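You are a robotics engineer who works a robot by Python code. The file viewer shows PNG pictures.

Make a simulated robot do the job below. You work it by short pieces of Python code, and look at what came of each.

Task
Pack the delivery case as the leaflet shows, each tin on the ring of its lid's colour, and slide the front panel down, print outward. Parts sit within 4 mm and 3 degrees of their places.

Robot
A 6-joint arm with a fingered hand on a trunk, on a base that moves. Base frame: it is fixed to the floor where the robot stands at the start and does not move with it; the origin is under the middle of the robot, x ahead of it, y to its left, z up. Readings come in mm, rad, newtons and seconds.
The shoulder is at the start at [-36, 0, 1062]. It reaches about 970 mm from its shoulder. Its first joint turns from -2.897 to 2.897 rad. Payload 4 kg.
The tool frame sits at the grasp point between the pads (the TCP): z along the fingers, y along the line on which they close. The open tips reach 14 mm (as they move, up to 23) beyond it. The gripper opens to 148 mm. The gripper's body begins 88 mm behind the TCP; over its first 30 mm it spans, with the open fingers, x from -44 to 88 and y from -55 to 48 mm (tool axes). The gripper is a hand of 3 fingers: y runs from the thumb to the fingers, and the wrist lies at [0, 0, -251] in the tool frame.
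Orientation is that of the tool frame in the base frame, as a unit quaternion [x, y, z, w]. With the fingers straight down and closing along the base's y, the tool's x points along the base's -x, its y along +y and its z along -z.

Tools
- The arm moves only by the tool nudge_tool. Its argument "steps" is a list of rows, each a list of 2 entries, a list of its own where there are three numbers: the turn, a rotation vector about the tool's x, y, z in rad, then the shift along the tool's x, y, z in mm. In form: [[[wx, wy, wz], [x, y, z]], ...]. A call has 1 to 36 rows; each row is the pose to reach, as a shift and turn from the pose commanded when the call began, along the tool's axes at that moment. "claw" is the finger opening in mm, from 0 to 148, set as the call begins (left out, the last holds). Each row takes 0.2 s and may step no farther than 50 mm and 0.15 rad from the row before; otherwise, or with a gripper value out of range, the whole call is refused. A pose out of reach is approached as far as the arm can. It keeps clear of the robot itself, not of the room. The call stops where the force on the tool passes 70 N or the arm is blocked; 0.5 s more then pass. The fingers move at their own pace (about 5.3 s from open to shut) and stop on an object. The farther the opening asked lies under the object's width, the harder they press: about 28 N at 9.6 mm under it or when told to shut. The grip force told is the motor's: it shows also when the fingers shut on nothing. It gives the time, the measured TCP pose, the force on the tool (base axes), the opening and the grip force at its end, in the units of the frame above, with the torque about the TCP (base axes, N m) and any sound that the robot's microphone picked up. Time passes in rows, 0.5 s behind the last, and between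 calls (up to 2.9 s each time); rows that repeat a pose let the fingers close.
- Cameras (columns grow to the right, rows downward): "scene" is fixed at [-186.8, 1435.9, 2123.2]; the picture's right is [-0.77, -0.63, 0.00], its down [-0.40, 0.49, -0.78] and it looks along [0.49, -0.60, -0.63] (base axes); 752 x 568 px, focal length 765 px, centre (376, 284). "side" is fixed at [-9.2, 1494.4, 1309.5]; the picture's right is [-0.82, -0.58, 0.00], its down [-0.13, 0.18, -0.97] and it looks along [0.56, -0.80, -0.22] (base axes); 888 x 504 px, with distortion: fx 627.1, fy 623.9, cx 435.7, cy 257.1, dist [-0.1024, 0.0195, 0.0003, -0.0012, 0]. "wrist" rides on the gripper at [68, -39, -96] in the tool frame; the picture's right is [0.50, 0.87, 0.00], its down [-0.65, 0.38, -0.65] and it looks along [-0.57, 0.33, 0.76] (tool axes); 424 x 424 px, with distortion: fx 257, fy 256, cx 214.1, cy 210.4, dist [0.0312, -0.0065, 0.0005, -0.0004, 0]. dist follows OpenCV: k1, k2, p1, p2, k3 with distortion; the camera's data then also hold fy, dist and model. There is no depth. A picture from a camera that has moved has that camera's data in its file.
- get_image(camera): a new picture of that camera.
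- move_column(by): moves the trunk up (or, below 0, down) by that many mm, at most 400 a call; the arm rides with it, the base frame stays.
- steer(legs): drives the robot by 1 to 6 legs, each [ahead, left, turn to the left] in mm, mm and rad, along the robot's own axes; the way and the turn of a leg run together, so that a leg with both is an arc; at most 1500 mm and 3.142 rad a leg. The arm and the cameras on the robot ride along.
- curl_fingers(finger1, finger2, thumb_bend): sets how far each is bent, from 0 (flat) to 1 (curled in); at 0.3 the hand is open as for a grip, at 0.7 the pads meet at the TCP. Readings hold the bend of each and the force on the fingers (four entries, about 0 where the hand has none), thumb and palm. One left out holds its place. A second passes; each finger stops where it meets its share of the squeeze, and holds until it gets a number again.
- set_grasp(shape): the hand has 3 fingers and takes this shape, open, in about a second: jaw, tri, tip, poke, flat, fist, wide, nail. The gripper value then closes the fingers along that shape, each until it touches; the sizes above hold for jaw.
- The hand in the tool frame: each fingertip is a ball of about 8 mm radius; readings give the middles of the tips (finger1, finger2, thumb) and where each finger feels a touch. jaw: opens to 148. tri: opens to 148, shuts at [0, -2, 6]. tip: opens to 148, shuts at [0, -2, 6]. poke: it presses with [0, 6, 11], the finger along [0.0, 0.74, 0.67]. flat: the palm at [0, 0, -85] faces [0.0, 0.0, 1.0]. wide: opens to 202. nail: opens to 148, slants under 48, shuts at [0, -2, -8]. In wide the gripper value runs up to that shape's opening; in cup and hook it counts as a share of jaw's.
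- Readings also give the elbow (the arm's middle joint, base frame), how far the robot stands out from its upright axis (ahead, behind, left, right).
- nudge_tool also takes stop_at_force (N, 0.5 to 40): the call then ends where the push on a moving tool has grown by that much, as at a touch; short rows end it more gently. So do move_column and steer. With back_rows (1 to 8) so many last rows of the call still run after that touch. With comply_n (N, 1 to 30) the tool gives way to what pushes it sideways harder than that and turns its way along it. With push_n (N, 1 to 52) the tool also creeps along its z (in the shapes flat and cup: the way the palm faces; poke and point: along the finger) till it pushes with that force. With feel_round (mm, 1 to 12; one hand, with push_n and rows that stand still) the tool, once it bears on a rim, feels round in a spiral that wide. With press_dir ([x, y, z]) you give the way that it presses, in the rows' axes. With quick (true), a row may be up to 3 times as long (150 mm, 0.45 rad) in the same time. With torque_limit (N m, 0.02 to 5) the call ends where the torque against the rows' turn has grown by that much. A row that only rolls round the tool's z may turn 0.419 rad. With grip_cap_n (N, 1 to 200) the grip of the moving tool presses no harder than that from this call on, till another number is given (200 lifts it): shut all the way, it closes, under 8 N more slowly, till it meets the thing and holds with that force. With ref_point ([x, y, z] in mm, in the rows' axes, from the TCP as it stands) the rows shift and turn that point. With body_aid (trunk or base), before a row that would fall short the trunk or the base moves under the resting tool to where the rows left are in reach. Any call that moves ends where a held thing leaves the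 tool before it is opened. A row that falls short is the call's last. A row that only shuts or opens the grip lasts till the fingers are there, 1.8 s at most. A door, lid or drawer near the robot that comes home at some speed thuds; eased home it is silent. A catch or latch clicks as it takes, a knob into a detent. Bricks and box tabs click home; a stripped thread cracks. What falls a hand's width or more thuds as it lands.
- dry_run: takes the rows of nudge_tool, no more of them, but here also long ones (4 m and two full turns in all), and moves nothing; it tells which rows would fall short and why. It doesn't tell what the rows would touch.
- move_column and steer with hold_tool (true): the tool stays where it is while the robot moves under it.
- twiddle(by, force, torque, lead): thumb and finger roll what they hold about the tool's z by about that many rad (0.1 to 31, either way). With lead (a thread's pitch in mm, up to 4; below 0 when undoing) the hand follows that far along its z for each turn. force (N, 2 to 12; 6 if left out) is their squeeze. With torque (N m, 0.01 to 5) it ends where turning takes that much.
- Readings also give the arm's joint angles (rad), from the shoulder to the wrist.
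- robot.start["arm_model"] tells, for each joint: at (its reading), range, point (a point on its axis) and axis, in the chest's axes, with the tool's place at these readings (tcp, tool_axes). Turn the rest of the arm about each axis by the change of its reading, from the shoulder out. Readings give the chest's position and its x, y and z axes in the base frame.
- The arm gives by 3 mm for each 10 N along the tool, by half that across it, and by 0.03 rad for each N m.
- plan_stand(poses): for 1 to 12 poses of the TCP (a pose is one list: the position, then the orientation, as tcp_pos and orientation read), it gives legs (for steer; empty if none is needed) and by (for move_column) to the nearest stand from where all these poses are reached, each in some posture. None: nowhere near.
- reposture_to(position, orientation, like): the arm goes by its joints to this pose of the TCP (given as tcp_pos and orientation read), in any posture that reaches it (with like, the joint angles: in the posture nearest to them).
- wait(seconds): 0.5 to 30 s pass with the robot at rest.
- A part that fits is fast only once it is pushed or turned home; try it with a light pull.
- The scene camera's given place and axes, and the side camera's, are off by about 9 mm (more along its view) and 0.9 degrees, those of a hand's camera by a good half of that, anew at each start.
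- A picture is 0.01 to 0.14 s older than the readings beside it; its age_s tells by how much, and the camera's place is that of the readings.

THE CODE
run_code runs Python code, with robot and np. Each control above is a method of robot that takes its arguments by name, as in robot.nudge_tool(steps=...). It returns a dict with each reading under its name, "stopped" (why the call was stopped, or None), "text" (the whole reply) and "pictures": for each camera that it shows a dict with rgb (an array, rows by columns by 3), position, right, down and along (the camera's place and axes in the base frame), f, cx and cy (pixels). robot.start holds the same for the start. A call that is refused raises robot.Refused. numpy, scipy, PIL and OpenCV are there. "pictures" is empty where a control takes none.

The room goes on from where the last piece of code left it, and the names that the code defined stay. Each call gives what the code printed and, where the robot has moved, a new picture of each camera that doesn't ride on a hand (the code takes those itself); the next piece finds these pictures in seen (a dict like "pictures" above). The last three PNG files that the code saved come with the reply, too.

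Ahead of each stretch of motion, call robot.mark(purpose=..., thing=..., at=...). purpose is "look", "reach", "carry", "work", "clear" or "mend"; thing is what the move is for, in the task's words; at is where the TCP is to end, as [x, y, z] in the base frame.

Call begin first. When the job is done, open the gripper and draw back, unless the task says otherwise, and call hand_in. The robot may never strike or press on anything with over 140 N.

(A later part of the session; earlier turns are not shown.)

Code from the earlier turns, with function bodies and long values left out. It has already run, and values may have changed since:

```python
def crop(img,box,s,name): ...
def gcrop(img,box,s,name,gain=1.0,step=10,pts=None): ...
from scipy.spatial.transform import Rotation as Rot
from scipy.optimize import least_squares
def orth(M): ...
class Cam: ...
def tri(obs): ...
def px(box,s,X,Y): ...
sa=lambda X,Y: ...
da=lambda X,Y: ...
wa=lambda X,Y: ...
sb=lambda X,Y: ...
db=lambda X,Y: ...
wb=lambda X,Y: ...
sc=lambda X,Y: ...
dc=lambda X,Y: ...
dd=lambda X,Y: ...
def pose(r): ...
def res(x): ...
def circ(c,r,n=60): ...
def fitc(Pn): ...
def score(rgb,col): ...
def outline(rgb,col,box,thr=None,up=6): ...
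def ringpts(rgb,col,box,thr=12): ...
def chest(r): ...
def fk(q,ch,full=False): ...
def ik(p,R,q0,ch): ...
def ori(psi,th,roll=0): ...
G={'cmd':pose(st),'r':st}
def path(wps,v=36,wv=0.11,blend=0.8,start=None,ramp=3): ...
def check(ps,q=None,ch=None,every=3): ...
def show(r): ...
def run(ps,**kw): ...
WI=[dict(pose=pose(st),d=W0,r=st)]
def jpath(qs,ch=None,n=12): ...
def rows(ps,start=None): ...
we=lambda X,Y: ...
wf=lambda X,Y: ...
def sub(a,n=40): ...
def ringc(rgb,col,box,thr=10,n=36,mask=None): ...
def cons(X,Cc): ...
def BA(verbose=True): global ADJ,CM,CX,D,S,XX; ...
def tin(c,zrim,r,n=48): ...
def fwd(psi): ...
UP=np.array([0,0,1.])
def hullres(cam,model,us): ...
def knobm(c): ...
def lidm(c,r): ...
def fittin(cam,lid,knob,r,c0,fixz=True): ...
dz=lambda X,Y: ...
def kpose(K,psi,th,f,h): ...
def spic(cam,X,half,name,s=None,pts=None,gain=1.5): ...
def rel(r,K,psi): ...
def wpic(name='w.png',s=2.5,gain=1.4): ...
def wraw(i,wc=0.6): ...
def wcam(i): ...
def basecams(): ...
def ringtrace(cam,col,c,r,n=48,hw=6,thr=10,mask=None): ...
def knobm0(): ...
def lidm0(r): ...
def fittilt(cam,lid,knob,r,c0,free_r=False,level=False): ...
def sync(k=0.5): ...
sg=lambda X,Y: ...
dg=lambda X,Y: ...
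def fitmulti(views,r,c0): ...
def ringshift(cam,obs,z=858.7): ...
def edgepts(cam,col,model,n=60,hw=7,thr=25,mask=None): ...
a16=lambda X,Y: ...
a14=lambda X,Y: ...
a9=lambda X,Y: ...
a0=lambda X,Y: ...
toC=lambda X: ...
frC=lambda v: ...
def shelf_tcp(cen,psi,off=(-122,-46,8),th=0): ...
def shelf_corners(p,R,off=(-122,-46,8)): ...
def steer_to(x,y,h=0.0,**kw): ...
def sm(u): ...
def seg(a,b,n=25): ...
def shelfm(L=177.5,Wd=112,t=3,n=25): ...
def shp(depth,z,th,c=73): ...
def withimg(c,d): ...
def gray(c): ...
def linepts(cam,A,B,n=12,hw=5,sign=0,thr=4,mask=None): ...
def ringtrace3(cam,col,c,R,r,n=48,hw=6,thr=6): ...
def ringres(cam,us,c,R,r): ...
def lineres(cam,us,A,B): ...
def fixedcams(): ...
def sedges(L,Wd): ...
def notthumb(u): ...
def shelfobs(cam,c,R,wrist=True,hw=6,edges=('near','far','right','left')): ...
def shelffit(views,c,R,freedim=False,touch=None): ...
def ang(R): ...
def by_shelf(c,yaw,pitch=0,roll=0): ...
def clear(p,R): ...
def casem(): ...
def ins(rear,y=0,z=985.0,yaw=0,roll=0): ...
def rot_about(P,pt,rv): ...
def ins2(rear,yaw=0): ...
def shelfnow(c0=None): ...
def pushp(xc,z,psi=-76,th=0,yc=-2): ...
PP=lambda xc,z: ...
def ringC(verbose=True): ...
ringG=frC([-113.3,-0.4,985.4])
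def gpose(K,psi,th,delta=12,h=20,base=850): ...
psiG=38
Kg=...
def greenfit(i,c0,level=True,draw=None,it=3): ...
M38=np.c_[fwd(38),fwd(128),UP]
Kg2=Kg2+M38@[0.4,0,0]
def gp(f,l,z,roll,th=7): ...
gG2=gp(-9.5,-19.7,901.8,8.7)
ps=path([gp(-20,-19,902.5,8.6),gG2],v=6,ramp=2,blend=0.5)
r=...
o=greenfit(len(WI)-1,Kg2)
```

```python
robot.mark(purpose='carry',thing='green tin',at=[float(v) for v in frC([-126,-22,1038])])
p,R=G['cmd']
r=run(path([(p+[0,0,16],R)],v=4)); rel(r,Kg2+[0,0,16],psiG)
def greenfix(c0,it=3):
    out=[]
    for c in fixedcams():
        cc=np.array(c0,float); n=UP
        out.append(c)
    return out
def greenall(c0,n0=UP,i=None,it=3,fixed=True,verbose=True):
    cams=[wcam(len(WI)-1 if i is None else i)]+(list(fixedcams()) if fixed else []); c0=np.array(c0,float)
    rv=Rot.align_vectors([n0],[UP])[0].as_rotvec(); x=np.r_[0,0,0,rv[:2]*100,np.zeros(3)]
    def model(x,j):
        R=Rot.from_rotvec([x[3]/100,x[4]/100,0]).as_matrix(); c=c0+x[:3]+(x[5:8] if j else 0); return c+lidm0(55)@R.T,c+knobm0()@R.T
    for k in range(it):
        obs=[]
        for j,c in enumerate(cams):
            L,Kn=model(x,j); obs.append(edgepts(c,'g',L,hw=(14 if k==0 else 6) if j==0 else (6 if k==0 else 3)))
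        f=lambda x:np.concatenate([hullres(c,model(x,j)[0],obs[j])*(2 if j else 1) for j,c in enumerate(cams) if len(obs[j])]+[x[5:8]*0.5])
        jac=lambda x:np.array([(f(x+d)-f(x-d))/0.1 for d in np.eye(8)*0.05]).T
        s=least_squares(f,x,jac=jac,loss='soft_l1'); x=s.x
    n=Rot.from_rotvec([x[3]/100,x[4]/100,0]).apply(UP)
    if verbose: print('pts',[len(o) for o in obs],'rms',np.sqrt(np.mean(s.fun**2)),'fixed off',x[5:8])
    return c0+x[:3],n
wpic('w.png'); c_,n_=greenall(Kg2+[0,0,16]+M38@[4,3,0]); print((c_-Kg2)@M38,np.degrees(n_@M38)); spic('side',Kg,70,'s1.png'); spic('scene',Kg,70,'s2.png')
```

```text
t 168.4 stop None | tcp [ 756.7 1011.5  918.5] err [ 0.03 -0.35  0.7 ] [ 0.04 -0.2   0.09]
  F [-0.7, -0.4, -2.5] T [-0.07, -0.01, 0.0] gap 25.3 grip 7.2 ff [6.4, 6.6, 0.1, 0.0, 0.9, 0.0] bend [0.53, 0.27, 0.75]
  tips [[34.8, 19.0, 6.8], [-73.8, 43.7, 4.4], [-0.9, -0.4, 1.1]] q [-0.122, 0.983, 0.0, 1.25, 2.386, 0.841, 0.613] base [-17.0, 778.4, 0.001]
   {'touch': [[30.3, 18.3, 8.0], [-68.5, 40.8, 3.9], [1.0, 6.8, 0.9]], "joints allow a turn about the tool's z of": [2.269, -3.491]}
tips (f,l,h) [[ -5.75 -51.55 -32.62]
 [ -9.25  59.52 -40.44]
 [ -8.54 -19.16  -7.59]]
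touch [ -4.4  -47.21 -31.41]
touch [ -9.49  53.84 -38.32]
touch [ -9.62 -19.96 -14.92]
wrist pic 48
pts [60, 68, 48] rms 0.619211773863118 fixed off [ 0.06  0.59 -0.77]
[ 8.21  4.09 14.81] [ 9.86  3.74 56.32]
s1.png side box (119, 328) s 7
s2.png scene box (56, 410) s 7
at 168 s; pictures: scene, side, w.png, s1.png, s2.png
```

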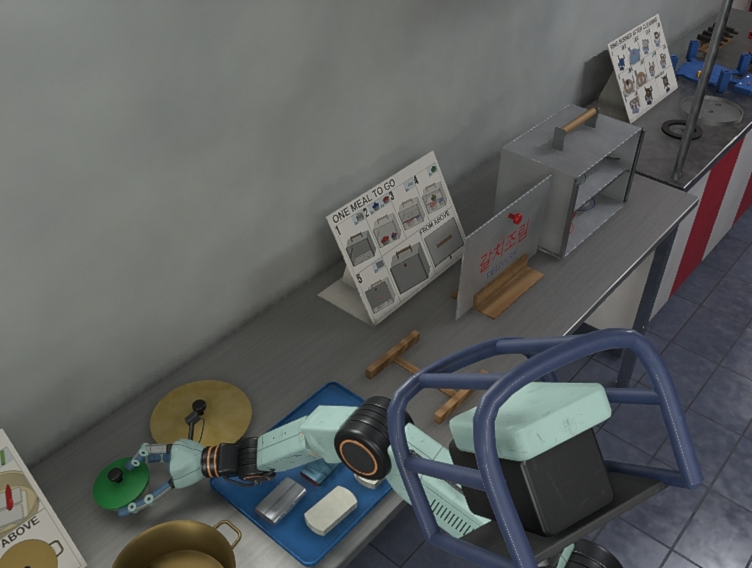

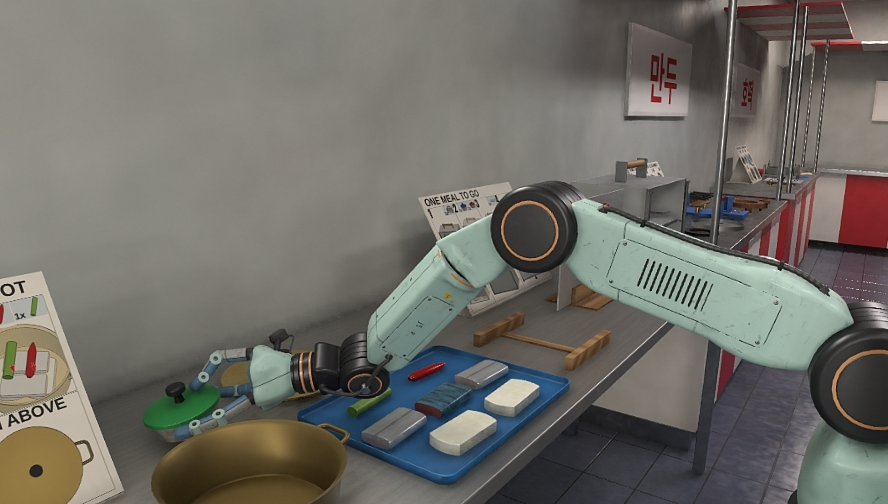

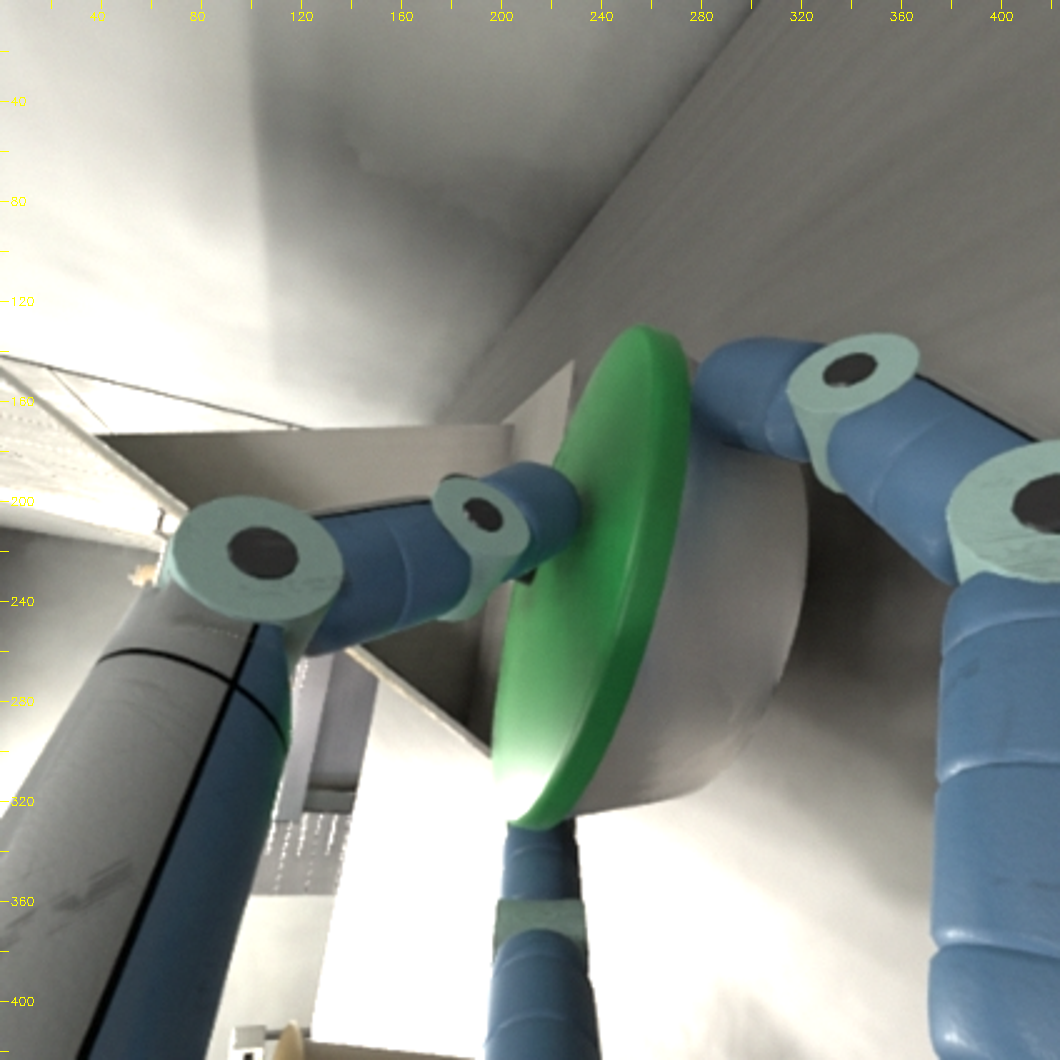

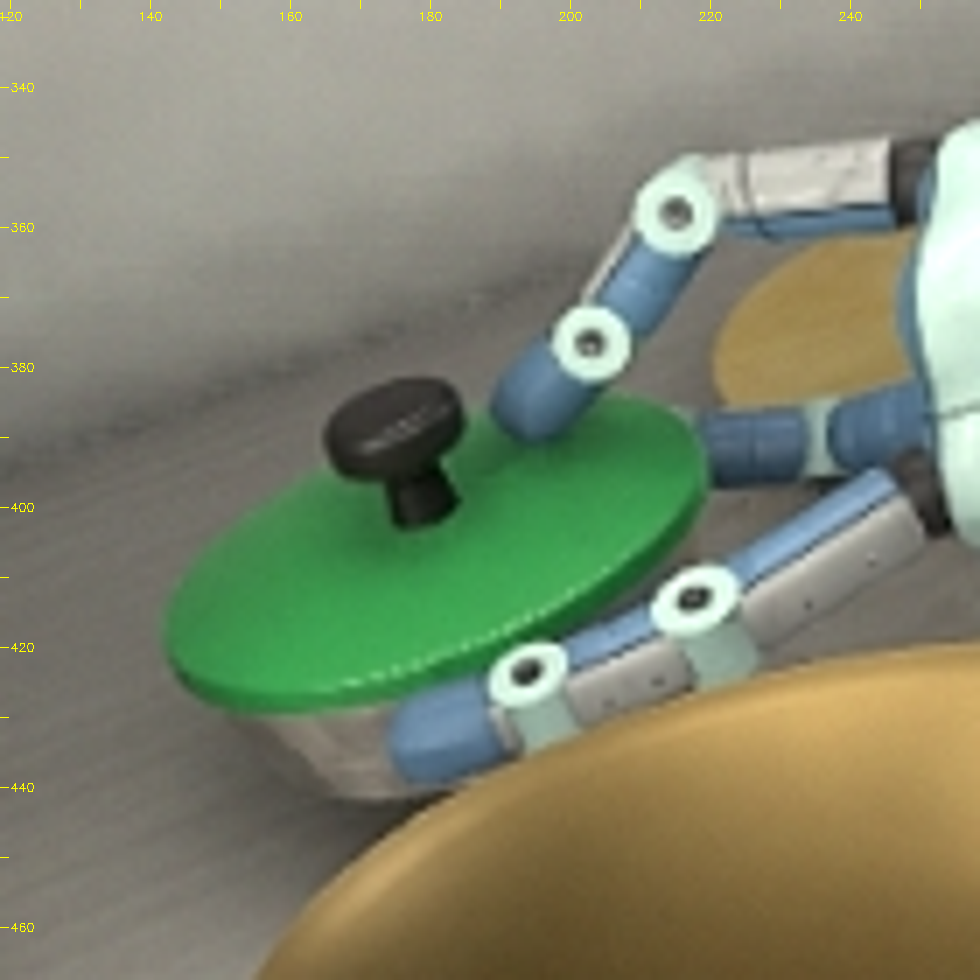

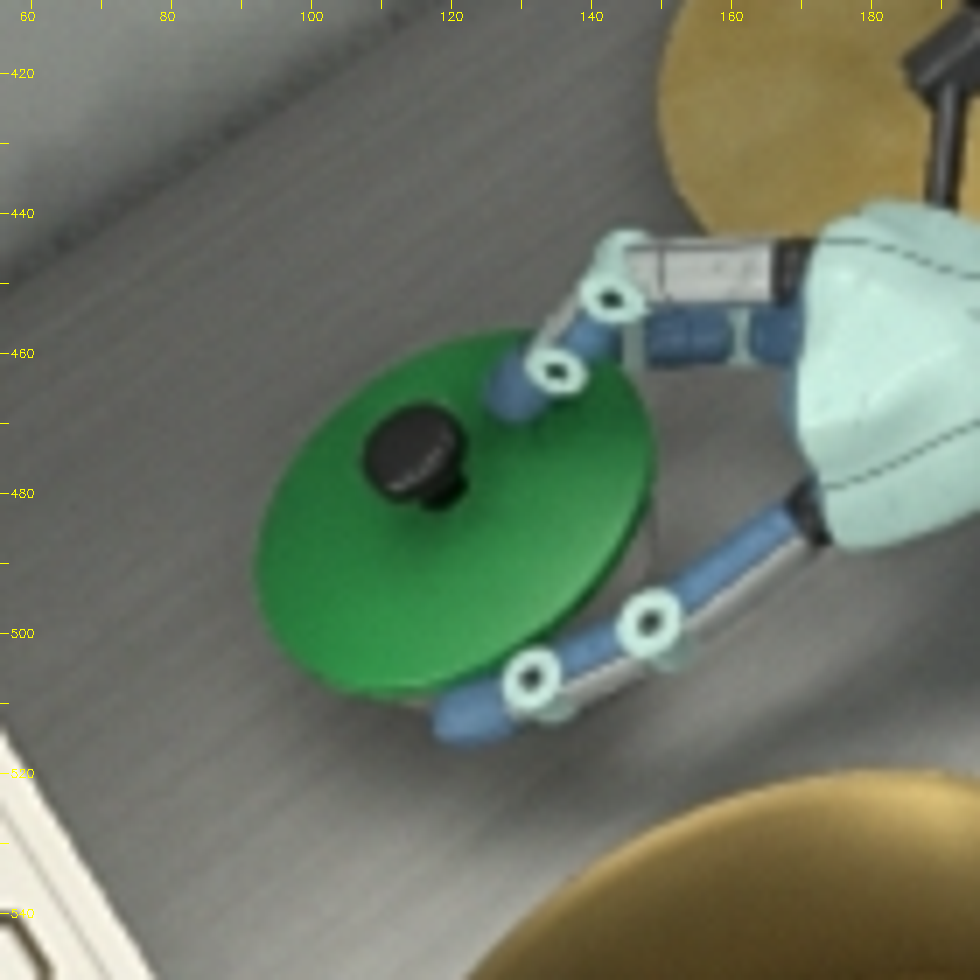

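```python
def intool(c,n):
    p,R=pose(G['r']); return R.T@(c-p),R.T@n
tinT=intool(c_,n_); print(tinT)
p,R=G['cmd']
r=run(path([(p+[0,0,22],ori(38,1,11.7))],v=6)); 
def tinnow(fixed=True):
    global tinT
    p,R=pose(G['r']); wpic('w.png'); c,n=greenall(p+R@tinT[0],R@tinT[1],fixed=fixed); t=intool(c,n)
    print('knob',c,'tilt xy deg',np.degrees(n[:2]),'in tool',t[0],np.degrees(t[1]),'change',t[0]-tinT[0],np.degrees(t[1]-tinT[1])); tinT=t; return c,n
c_,n_=tinnow(); print(np.degrees(n_@M38)); spic('side',Kg+[0,0,20],70,'s1.png')
```

```text
(array([-25.12,  -5.18,  17.  ]), array([-0.21, -0.98,  0.05]))
t 170.1 stop None | tcp [ 756.1 1009.8  941.6] err [-0.57 -2.05  1.8 ] [ 0.07 -0.21  0.04]
  F [-0.1, -0.3, -1.9] T [-0.06, -0.01, 0.01] gap 25.4 grip 8.0 ff [6.7, 6.9, 0.1, 0.1, 1.1, 0.0] bend [0.52, 0.26, 0.71]
  tips [[34.9, 21.9, 7.9], [-73.8, 43.7, 4.4], [0.3, 1.4, 1.6]] q [-0.122, 0.983, 0.0, 1.257, 2.449, 0.939, 0.623] base [-17.0, 778.4, 0.001]
   {'touch': [[29.3, 20.2, 8.7], [-69.0, 40.3, 3.6], [-0.1, 7.9, 1.9]], "joints allow a turn about the tool's z of": [2.269, -3.491]}
wrist pic 49
pts [56, 68, 55] rms 0.8881004980131953 fixed off [ 1.53  1.08 -0.84]
knob [ 756.95 1041.32  949.46] tilt xy deg [5.76 4.63] in tool [-25.44  -3.07  19.98] [-11.57 -55.73   6.61] change [-0.33  2.11  2.98] [0.66 0.16 3.49]
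[ 7.39  0.1  56.82]
s1.png side box (118, 315) s 7
at 170 s; pictures: scene, side, w.png, s1.png
```

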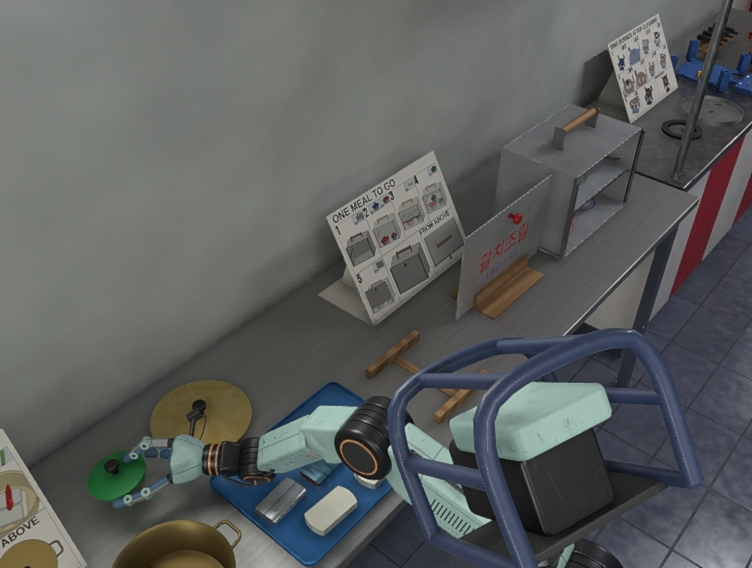

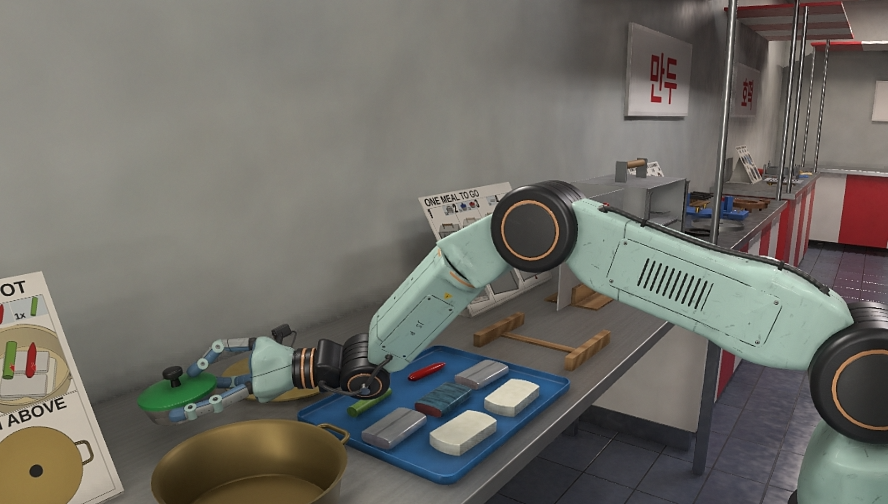

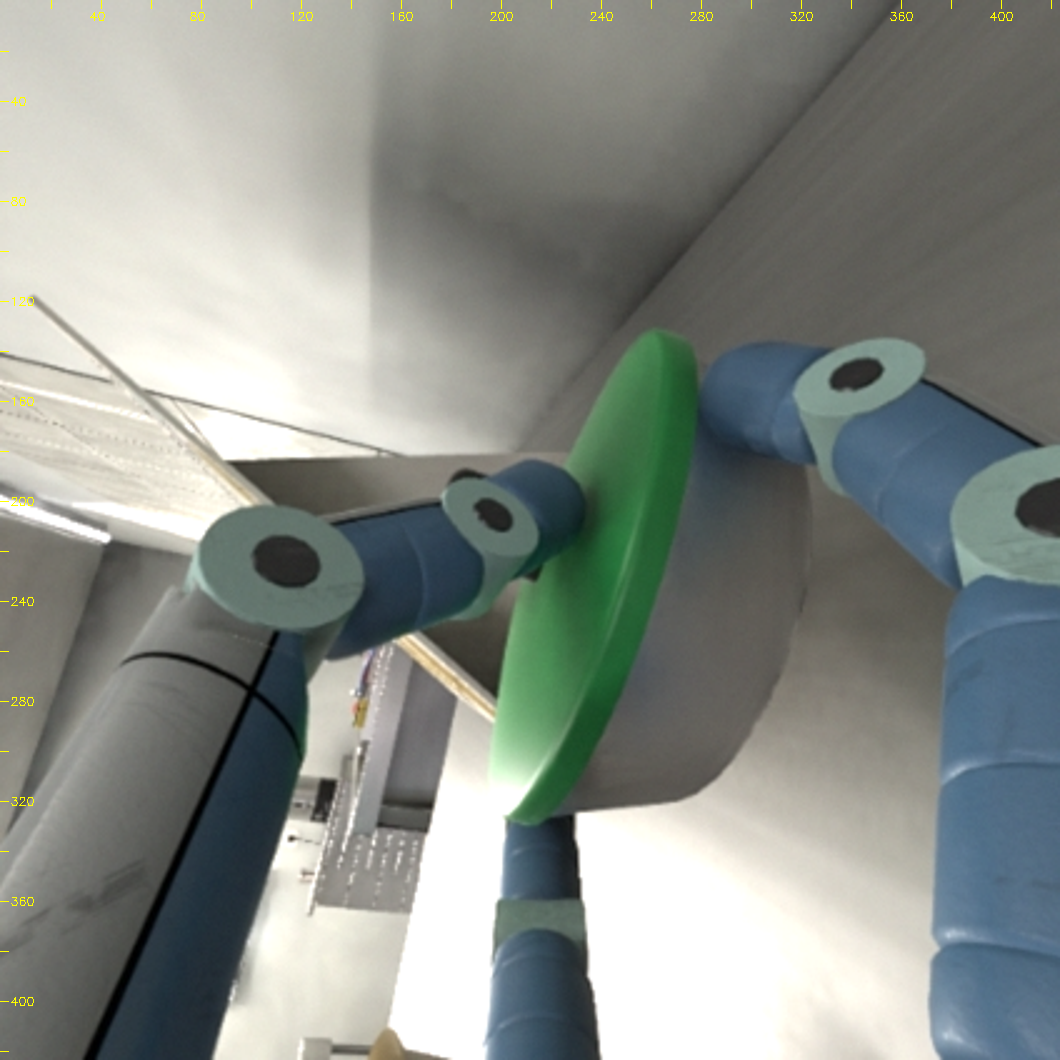

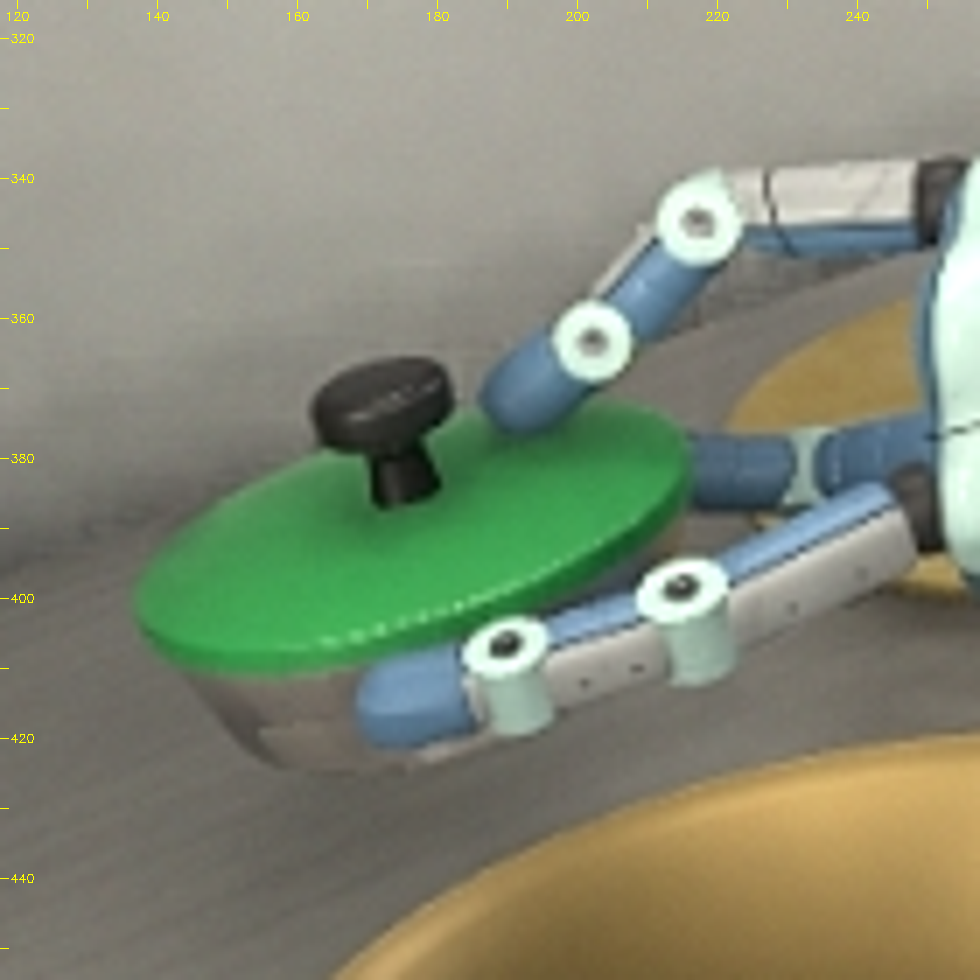

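```python
r=robot.wait(seconds=1.5); G['r']=r; show(r)
c_,n_=tinnow(); print(np.degrees(n_@M38)); spic('side',Kg+[0,0,20],70,'s1.png')
a=WI[-2]['d']['rgb'].astype(float); b=WI[-1]['d']['rgb'].astype(float)
gcrop(np.clip(128+2*(b-a),0,255).astype(np.uint8),(0,0,424,424),2.5,'d.png',1.0)
```

```text
t 171.6 stop None | tcp [ 756.2 1009.8  941.6] err [-0.47 -2.05  1.8 ] [ 0.07 -0.21  0.04]
  F [-1.2, 0.6, -2.9] T [-0.04, -0.02, -0.03] gap 25.4 grip 7.6 ff [6.8, 7.0, 0.1, 0.0, 1.2, 0.1] bend [0.52, 0.26, 0.71]
  tips [[34.9, 21.9, 7.9], [-73.8, 43.7, 4.4], [0.3, 1.4, 1.6]] q [-0.122, 0.983, 0.0, 1.257, 2.449, 0.939, 0.623] base [-17.0, 778.4, 0.001]
   {'mean force': [0.07, 0.06, -2.01], 'touch': [[29.7, 20.3, 7.8], [-68.9, 41.2, 3.4], [0.1, 8.0, 2.4]]}
wrist pic 50
pts [57, 67, 64] rms 0.972768034884122 fixed off [ 1.75  1.09 -0.6 ]
knob [ 757.07 1041.69  949.08] tilt xy deg [5.47 5.03] in tool [-25.64  -2.65  20.24] [-12.04 -55.62   6.62] change [-0.2   0.42  0.25] [-0.48  0.1   0.02]
[ 7.41  0.59 56.81]
s1.png side box (118, 315) s 7
at 172 s; pictures: scene, side, w.png, s1.png, d.png
```

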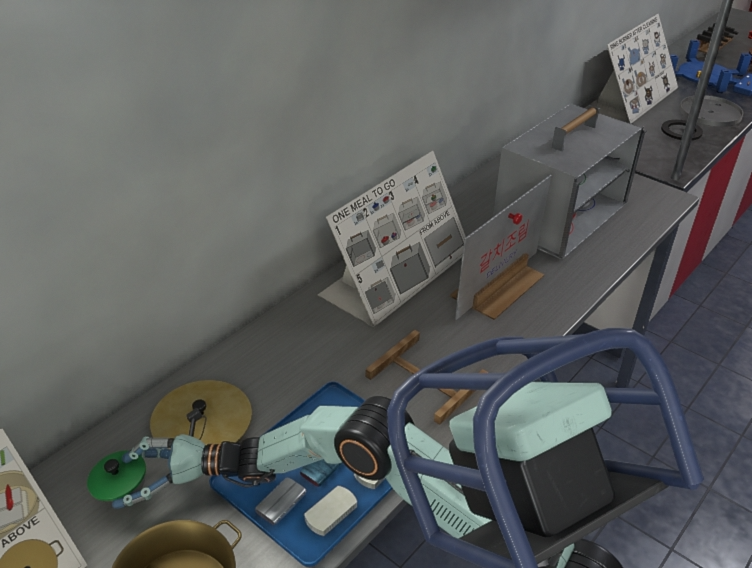

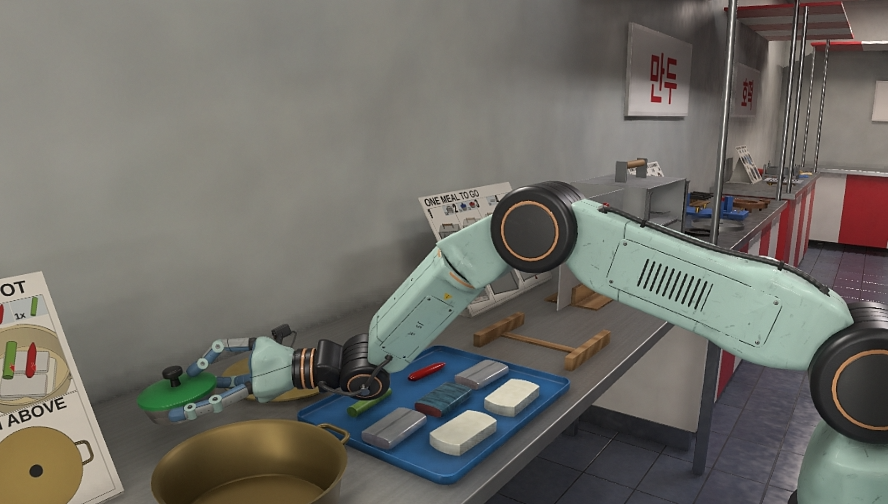

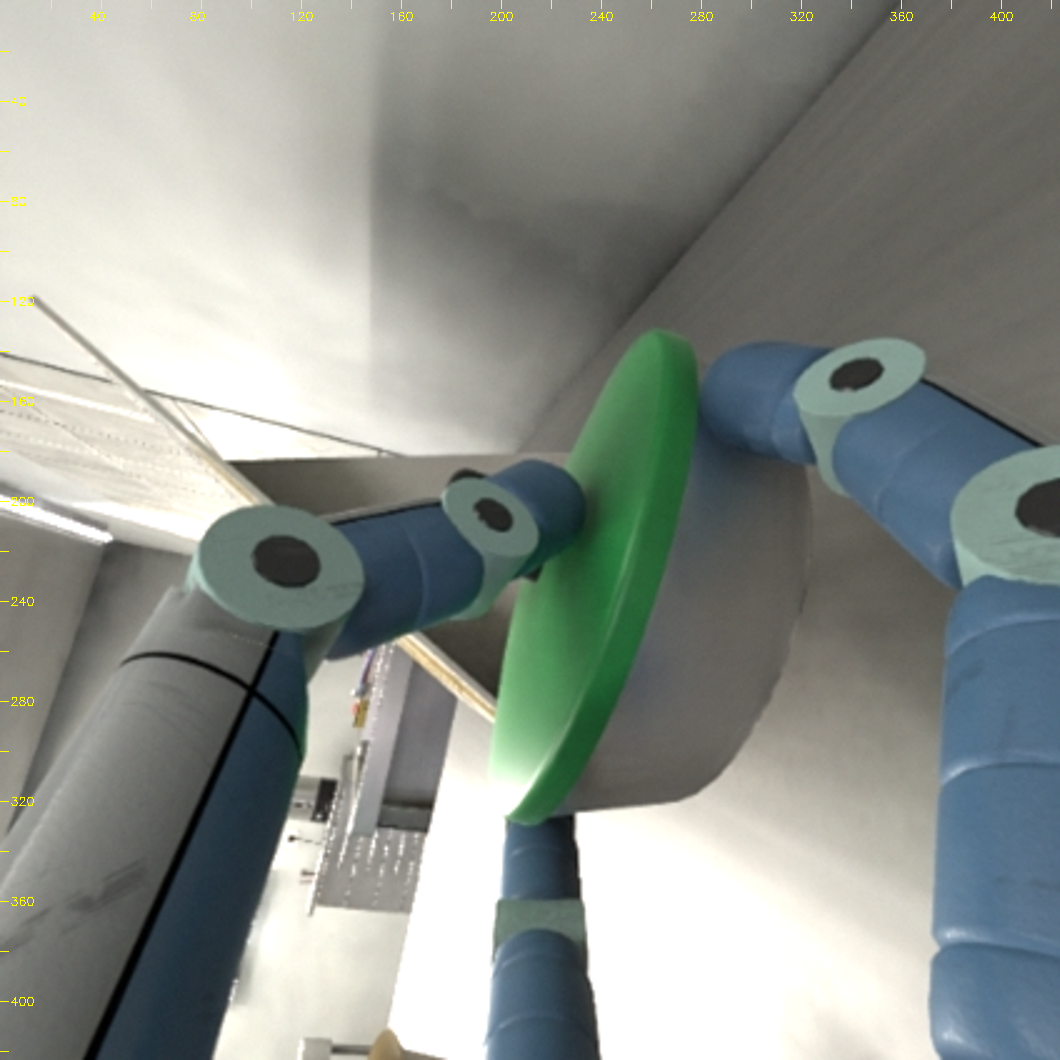

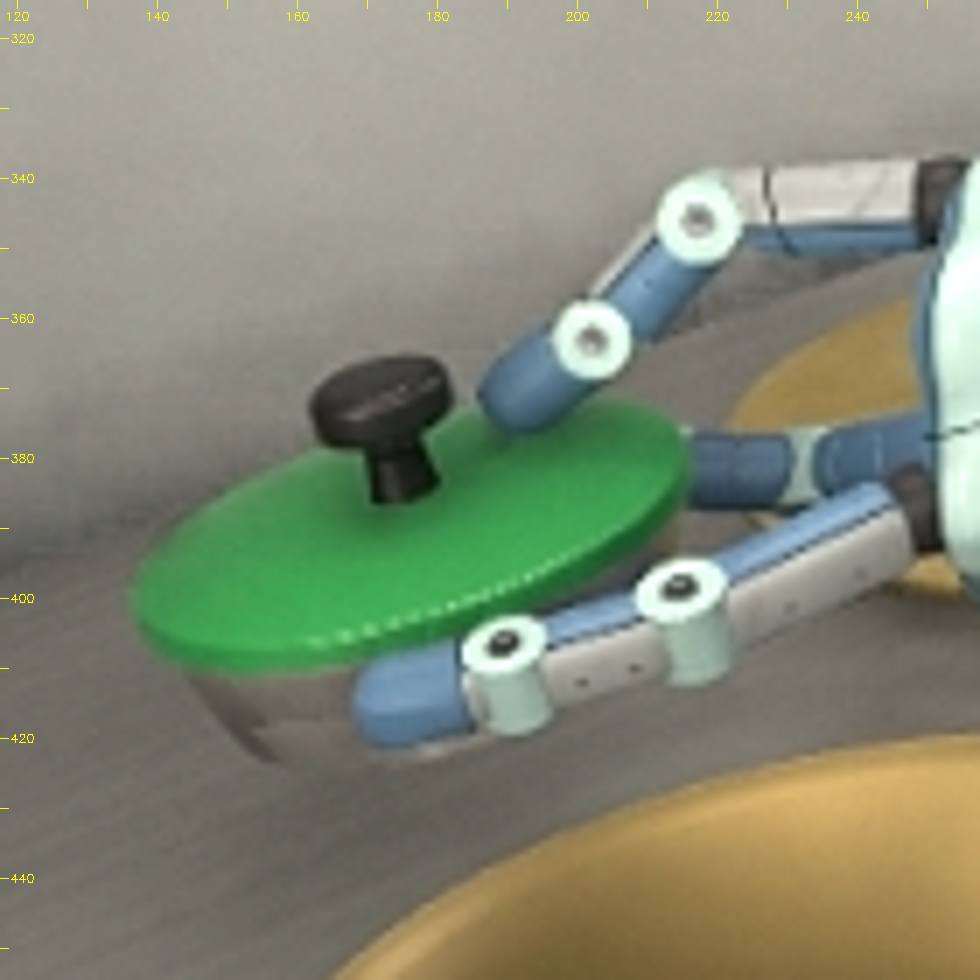

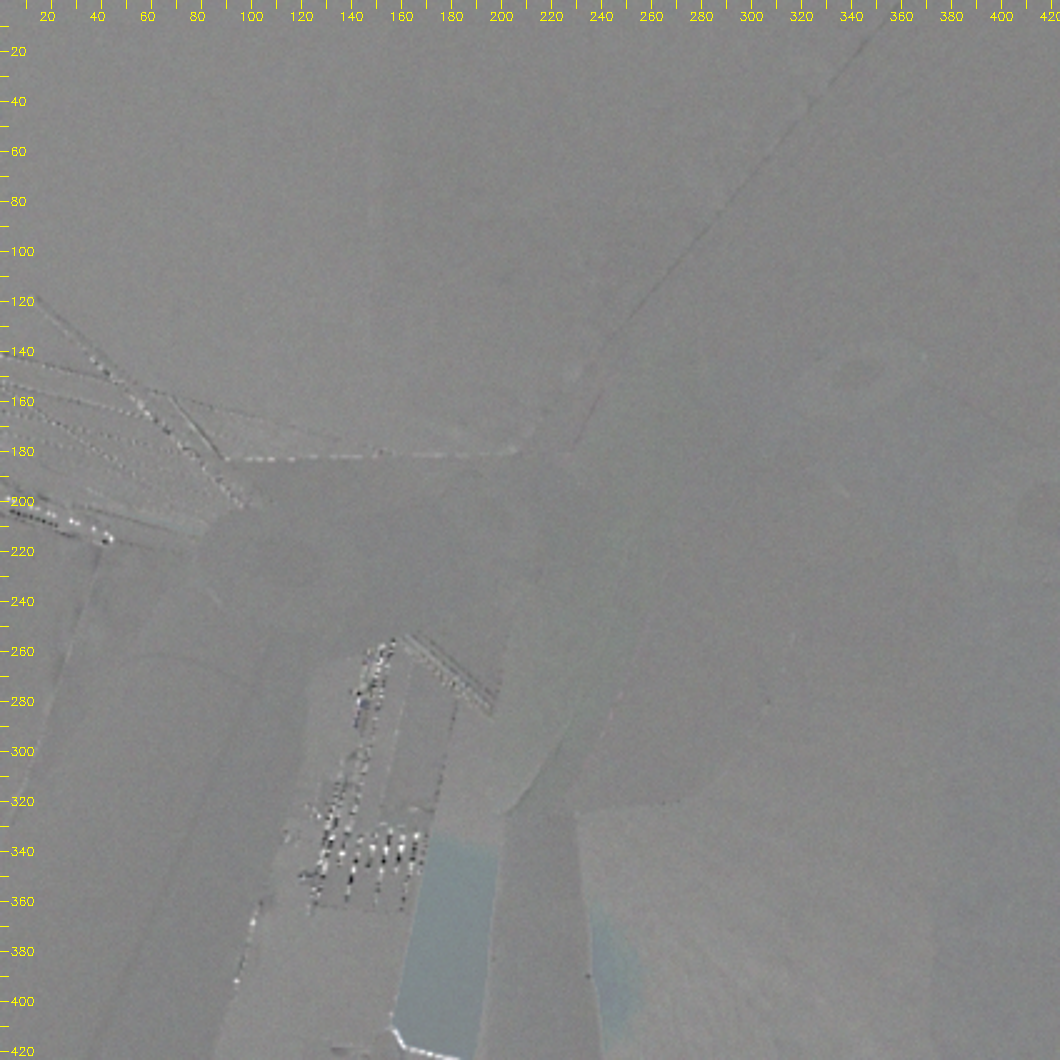

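```python
p,R=G['cmd']; ro=11.7
wps=[(p+[-25,-25,75],ori(36,1,ro)),([640,790,1052],ori(28,0,ro)),([480,500,1052],ori(8,0,ro)),([358,255,1052],ori(-8,0,ro))]
psA=path(wps,v=38,blend=1.5,ramp=4); print(len(psA)); qA=check(psA)
print(robot.dry_run(steps=rows(psA))['text'])
c0=chest(G['r']); chN=(c0[0]+[7,135-778.4,0],c0[1])
Rp=ori(-8,0,ro); bT=tinT[0]-60*tinT[1]; pp=ringG-Rp@bT; print(pp,bT)
q=check(path([(pp,Rp)],start=(psA[-1][0]+[7,135-778.4,0],Rp)),qA,chN)
Rk=ori(-1.4,0,-60)
q=check(path([([400,-400,1050],Rp),([400,-250,1070],ori(-5,0,-20)),([470,-30,1077],Rk),([525,4,1077],Rk),([525,4,1340],Rk),([452,-397,1340],Rk),([452,-397,1083],Rk)],start=(pp,Rp)),q,chN)
```

```text
28
0 [ 755. 1010.  944.] [-0.12  0.97  0.    1.27  2.45  0.94  0.62] e0.0 dq0.01 elb [ 301.  820. 1181.] wr [557. 856. 948.]
3 [732. 977. 994.] [-0.09  0.81  0.    1.46  2.46  0.96  0.61] e0.0 dq0.09 elb [ 278.  805. 1238.] wr [529. 830. 998.]
6 [ 687.  891. 1032.] [0.04 0.63 0.   1.71 2.44 1.07 0.6 ] e0.0 dq0.08 elb [ 243.  769. 1293.] wr [ 475.  758. 1034.]
9 [ 639.  791. 1048.] [0.22 0.53 0.   1.9  2.38 1.18 0.6 ] e0.0 dq0.06 elb [ 212.  731. 1324.] wr [ 416.  675. 1049.]
12 [ 585.  691. 1052.] [0.42 0.47 0.   2.04 2.32 1.29 0.6 ] e0.0 dq0.07 elb [ 184.  697. 1341.] wr [ 351.  600. 1052.]
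15 [ 530.  591. 1052.] [0.64 0.46 0.   2.11 2.24 1.37 0.61] e0.0 dq0.07 elb [ 160.  661. 1348.] wr [ 288.  530. 1052.]
18 [ 477.  492. 1052.] [0.86 0.49 0.   2.09 2.16 1.43 0.64] e0.0 dq0.07 elb [ 137.  621. 1345.] wr [ 228.  459. 1052.]
21 [ 425.  390. 1052.] [1.05 0.56 0.   2.   2.09 1.45 0.71] e0.0 dq0.06 elb [ 112.  580. 1334.] wr [ 175.  387. 1052.]
24 [ 377.  293. 1052.] [1.2  0.65 0.   1.84 2.05 1.44 0.8 ] e0.0 dq0.05 elb [  86.  540. 1316.] wr [ 127.  317. 1052.]
27 [ 358.  255. 1052.] [1.25 0.69 0.   1.77 2.04 1.43 0.84] e0.0 dq0.01 elb [  76.  525. 1306.] wr [ 110.  290. 1052.]
every row is in reach
fingertips at the last pose, as now bent (base frame): [[361.0, 222.0, 1022.0], [374.0, 333.0, 1022.0], [360.0, 253.0, 1048.0]]
[ 579.21 -423.03 1037.2 ] [-13.02  55.6   13.3 ]
0 [ 370. -389. 1052.] [1.24 0.7  0.   1.76 2.05 1.42 0.84] e0.0 dq0.01 elb [  85. -119. 1305.] wr [ 122. -354. 1052.]
3 [ 442. -401. 1047.] [1.13 0.76 0.   1.6  2.12 1.31 0.88] e0.0 dq0.07 elb [ 117. -121. 1282.] wr [ 193. -366. 1047.]
6 [ 533. -416. 1040.] [1.   0.88 0.   1.33 2.18 1.14 0.97] e0.0 dq0.10 elb [ 156. -127. 1240.] wr [ 285. -381. 1040.]
9 [ 579. -423. 1037.] [0.95 0.96 0.   1.15 2.18 1.05 1.03] e0.0 dq0.02 elb [ 174. -130. 1210.] wr [ 331. -388. 1037.]
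0 [ 573. -422. 1038.] [0.96 0.95 0.   1.17 2.18 1.06 1.02] e0.0 dq0.02 elb [ 172. -130. 1214.] wr [ 325. -387. 1038.]
3 [ 492. -412. 1043.] [1.06 0.82 0.   1.45 2.16 1.22 0.93] e0.0 dq0.11 elb [ 138. -125. 1259.] wr [ 243. -377. 1043.]
6 [ 406. -385. 1052.] [1.18 0.71 0.   1.72 2.09 1.37 0.79] e0.0 dq0.09 elb [ 102. -115. 1300.] wr [ 158. -351. 1051.]
9 [ 400. -302. 1063.] [1.13 0.55 0.   1.99 2.13 1.43 0.37] e0.0 dq0.14 elb [ 102.  -71. 1339.] wr [ 151. -276. 1062.]
12 [ 413. -209. 1071.] [ 1.01  0.41  0.    2.22  2.22  1.44 -0.06] e0.0 dq0.14 elb [ 107.  -19. 1368.] wr [ 163. -190. 1070.]
15 [ 445. -109. 1075.] [ 0.78  0.3   0.    2.39  2.41  1.41 -0.49] e0.0 dq0.14 elb [ 116.   34. 1386.] wr [ 195.  -97. 1073.]
18 [ 491.  -20. 1078.] [ 0.49  0.24  0.    2.43  2.67  1.32 -0.82] e0.0 dq0.10 elb [ 123.   78. 1392.] wr [ 240.  -13. 1078.]
21 [ 525.    4. 1142.] [ 0.4   0.09  0.    2.33  2.72  1.08 -0.77] e0.0 dq0.10 elb [  82.  109. 1414.] wr [ 274.   10. 1141.]
24 [ 525.    4. 1247.] [ 0.42 -0.13  0.    2.21  2.58  0.79 -0.55] e0.0 dq0.09 elb [  11.  140. 1434.] wr [ 274.   10. 1247.]
27 [ 522.  -15. 1334.] [ 0.5  -0.21  0.    2.04  2.28  0.64 -0.2 ] e0.0 dq0.13 elb [ -17.  157. 1436.] wr [ 271.   -9. 1334.]
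30 [ 504. -113. 1340.] [ 0.78 -0.1   0.    1.92  2.05  0.86  0.02] e0.0 dq0.09 elb [  21.  135. 1432.] wr [ 253. -107. 1340.]
33 [ 485. -217. 1340.] [0.99 0.09 0.   1.73 1.93 1.05 0.13] e0.0 dq0.07 elb [  56.   78. 1419.] wr [ 234. -211. 1340.]
36 [ 466. -321. 1340.] [1.14 0.31 0.   1.44 1.85 1.16 0.25] e0.0 dq0.11 elb [  76.    0. 1390.] wr [ 215. -315. 1340.]
39 [ 452. -395. 1309.] [1.21 0.51 0.   1.24 1.82 1.22 0.28] e0.0 dq0.04 elb [  83.  -64. 1352.] wr [ 202. -388. 1309.]
42 [ 452. -397. 1206.] [1.18 0.59 0.   1.4  1.91 1.27 0.02] e0.0 dq0.08 elb [  95.  -85. 1332.] wr [ 201. -391. 1206.]
45 [ 452. -397. 1106.] [ 1.15  0.72  0.    1.48  1.98  1.32 -0.19] e0.0 dq0.06 elb [ 109. -114. 1296.] wr [ 201. -391. 1106.]
47 [ 452. -397. 1083.] [ 1.14  0.75  0.    1.48  2.    1.34 -0.23] e0.0 dq0.01 elb [ 113. -122. 1285.] wr [ 201. -391. 1083.]
at 172 s; pictures: scene, side
```

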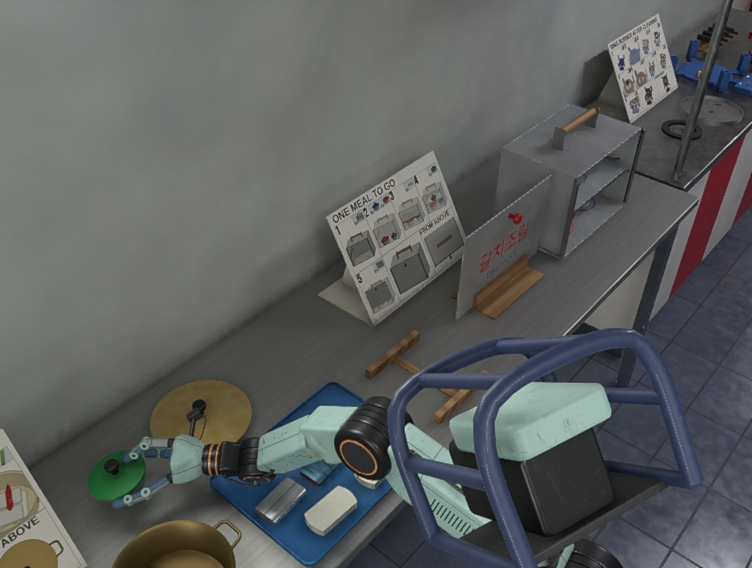

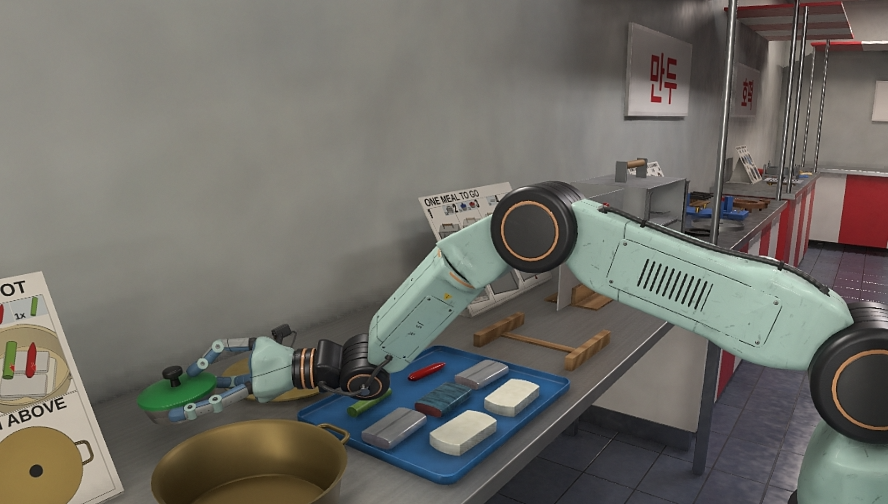

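```python
robot.mark(purpose='carry',thing='green tin',at=[float(v) for v in pp])
wps=[(p+[-25,-25,75],ori(36,1,ro)),([640,790,1050],ori(28,0,ro)),([480,500,1050],ori(8,0,ro)),([358,250,1050],ori(-6,0,ro))]
r=run(path(wps,v=36,blend=1.5,ramp=4))
c_,n_=tinnow(fixed=False)
```

```text
t 178.0 stop None | tcp [ 357.8  248.5 1046.5] err [-0.2 -1.5 -3.5] [0.26 0.02 0.01]
  F [0.2, 0.1, -2.2] T [-0.03, 0.05, 0.01] gap 25.4 grip 7.4 ff [6.8, 7.0, 0.0, 0.1, 1.1, 0.1] bend [0.52, 0.26, 0.71]
  tips [[34.9, 21.9, 7.9], [-73.8, 43.7, 4.4], [0.3, 1.4, 1.6]] q [1.264, 0.73, 0.0, 1.714, 2.002, 1.447, 0.86] base [-17.0, 778.4, 0.001]
   {'touch': [[30.0, 19.3, 7.8], [-68.7, 41.5, 3.6], [0.3, 8.3, 2.5]], "joints allow a turn about the tool's z of": [2.094, -3.84]}
wrist pic 51
pts [64] rms 0.38271448737133845 fixed off [0. 0. 0.]
knob [ 379.35  271.19 1058.4 ] tilt xy deg [ 6.27 -1.36] in tool [-26.75  -6.52  19.05] [-11.12 -55.85   6.33] change [-1.11 -3.87 -1.18] [ 0.93 -0.23 -0.29]
at 178 s; pictures: scene, side, w.png
```

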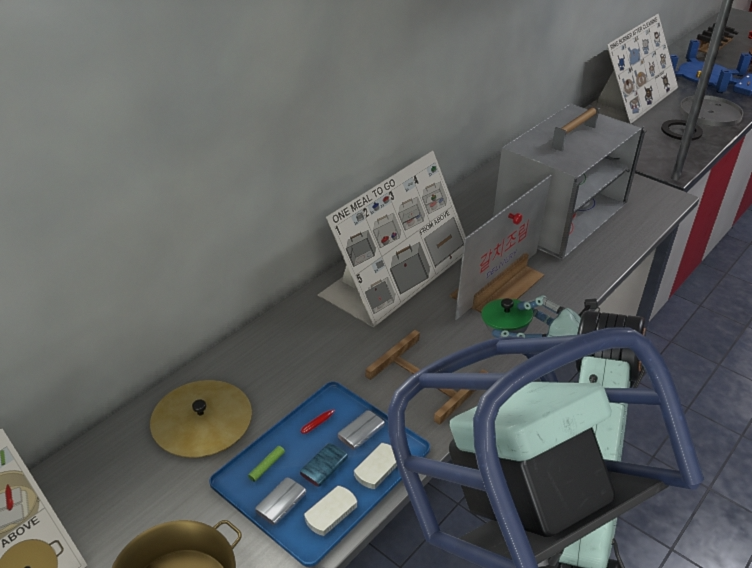

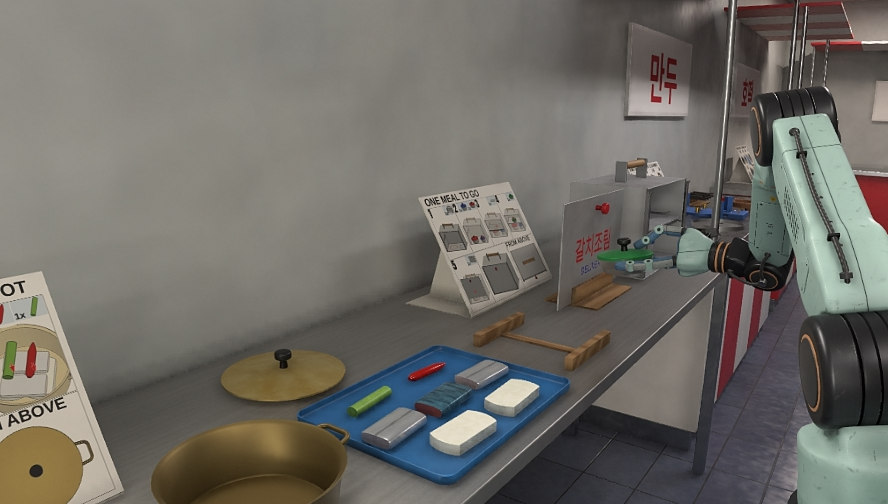

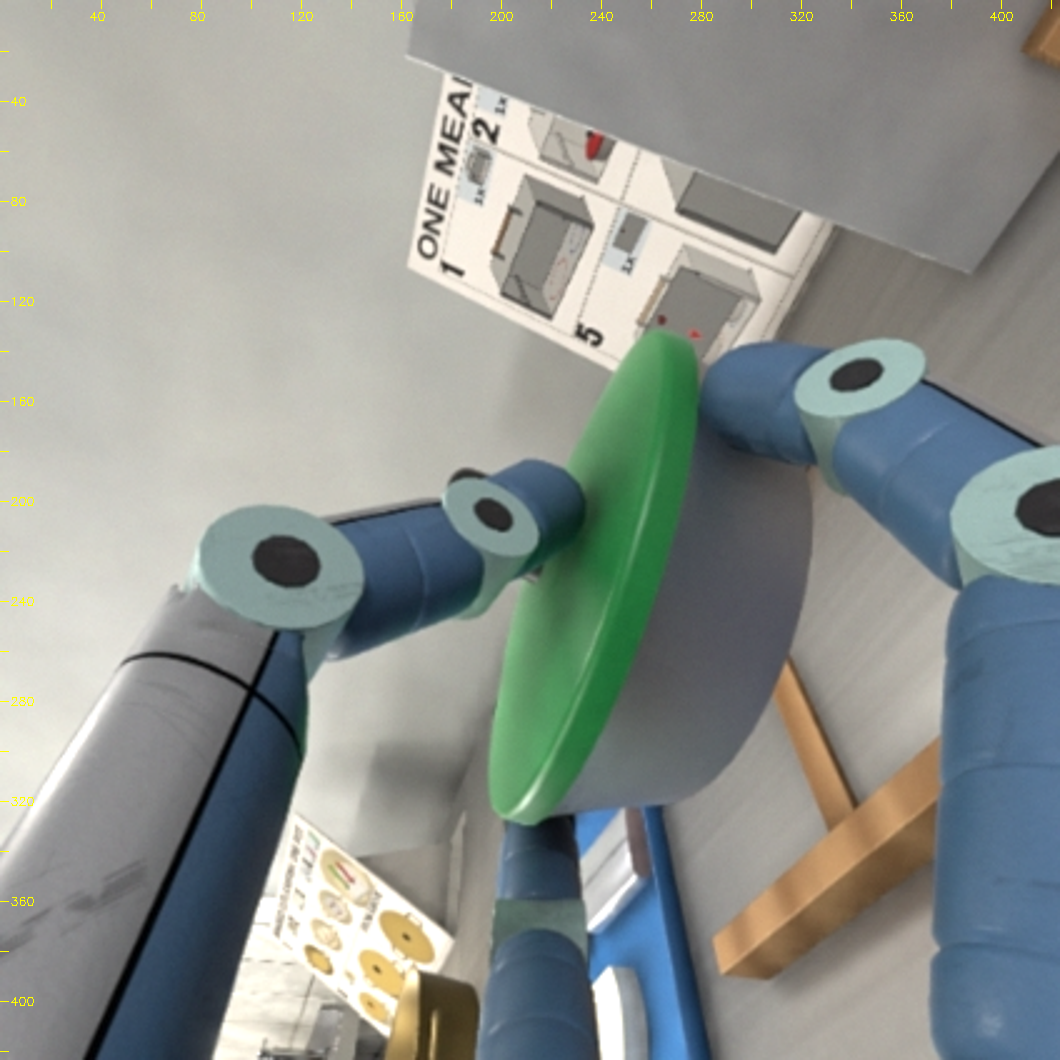

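```python
r=steer_to(-12,135)
wpic('w.png'); spic('side',frC([-260,0,1040]),70,'s1.png'); spic('scene',frC([-260,0,1040]),70,'s2.png'); print(toC(G['cmd'][0]))
```

```text
t 183.9 stop None | tcp [ 339.9 -414.1 1046.5] err [-2.92 -0.41 -3.01] [-0.07  0.04  0.04]
  F [0.5, 0.2, -2.7] T [-0.07, 0.03, 0.04] gap 25.4 grip 7.4 ff [6.8, 7.0, 0.0, 0.0, 1.1, 0.0] bend [0.52, 0.26, 0.71]
  tips [[34.9, 21.9, 7.9], [-73.8, 43.7, 4.4], [0.3, 1.4, 1.6]] q [1.262, 0.728, 0.0, 1.714, 2.002, 1.447, 0.86] base [-19.1, 125.3, -0.033]
   {'touch': [[29.3, 20.1, 8.6], [-68.8, 40.9, 3.6], [-0.7, 8.5, 2.2]]}
chest [-82.0, 128.8, 1066.7]
wrist pic 52
s1.png side box (605, 137) s 7
s2.png scene box (545, 107) s 7
[-367.81  -20.18 1047.4 ]
at 184 s; pictures: scene, side, w.png, s1.png, s2.png
```

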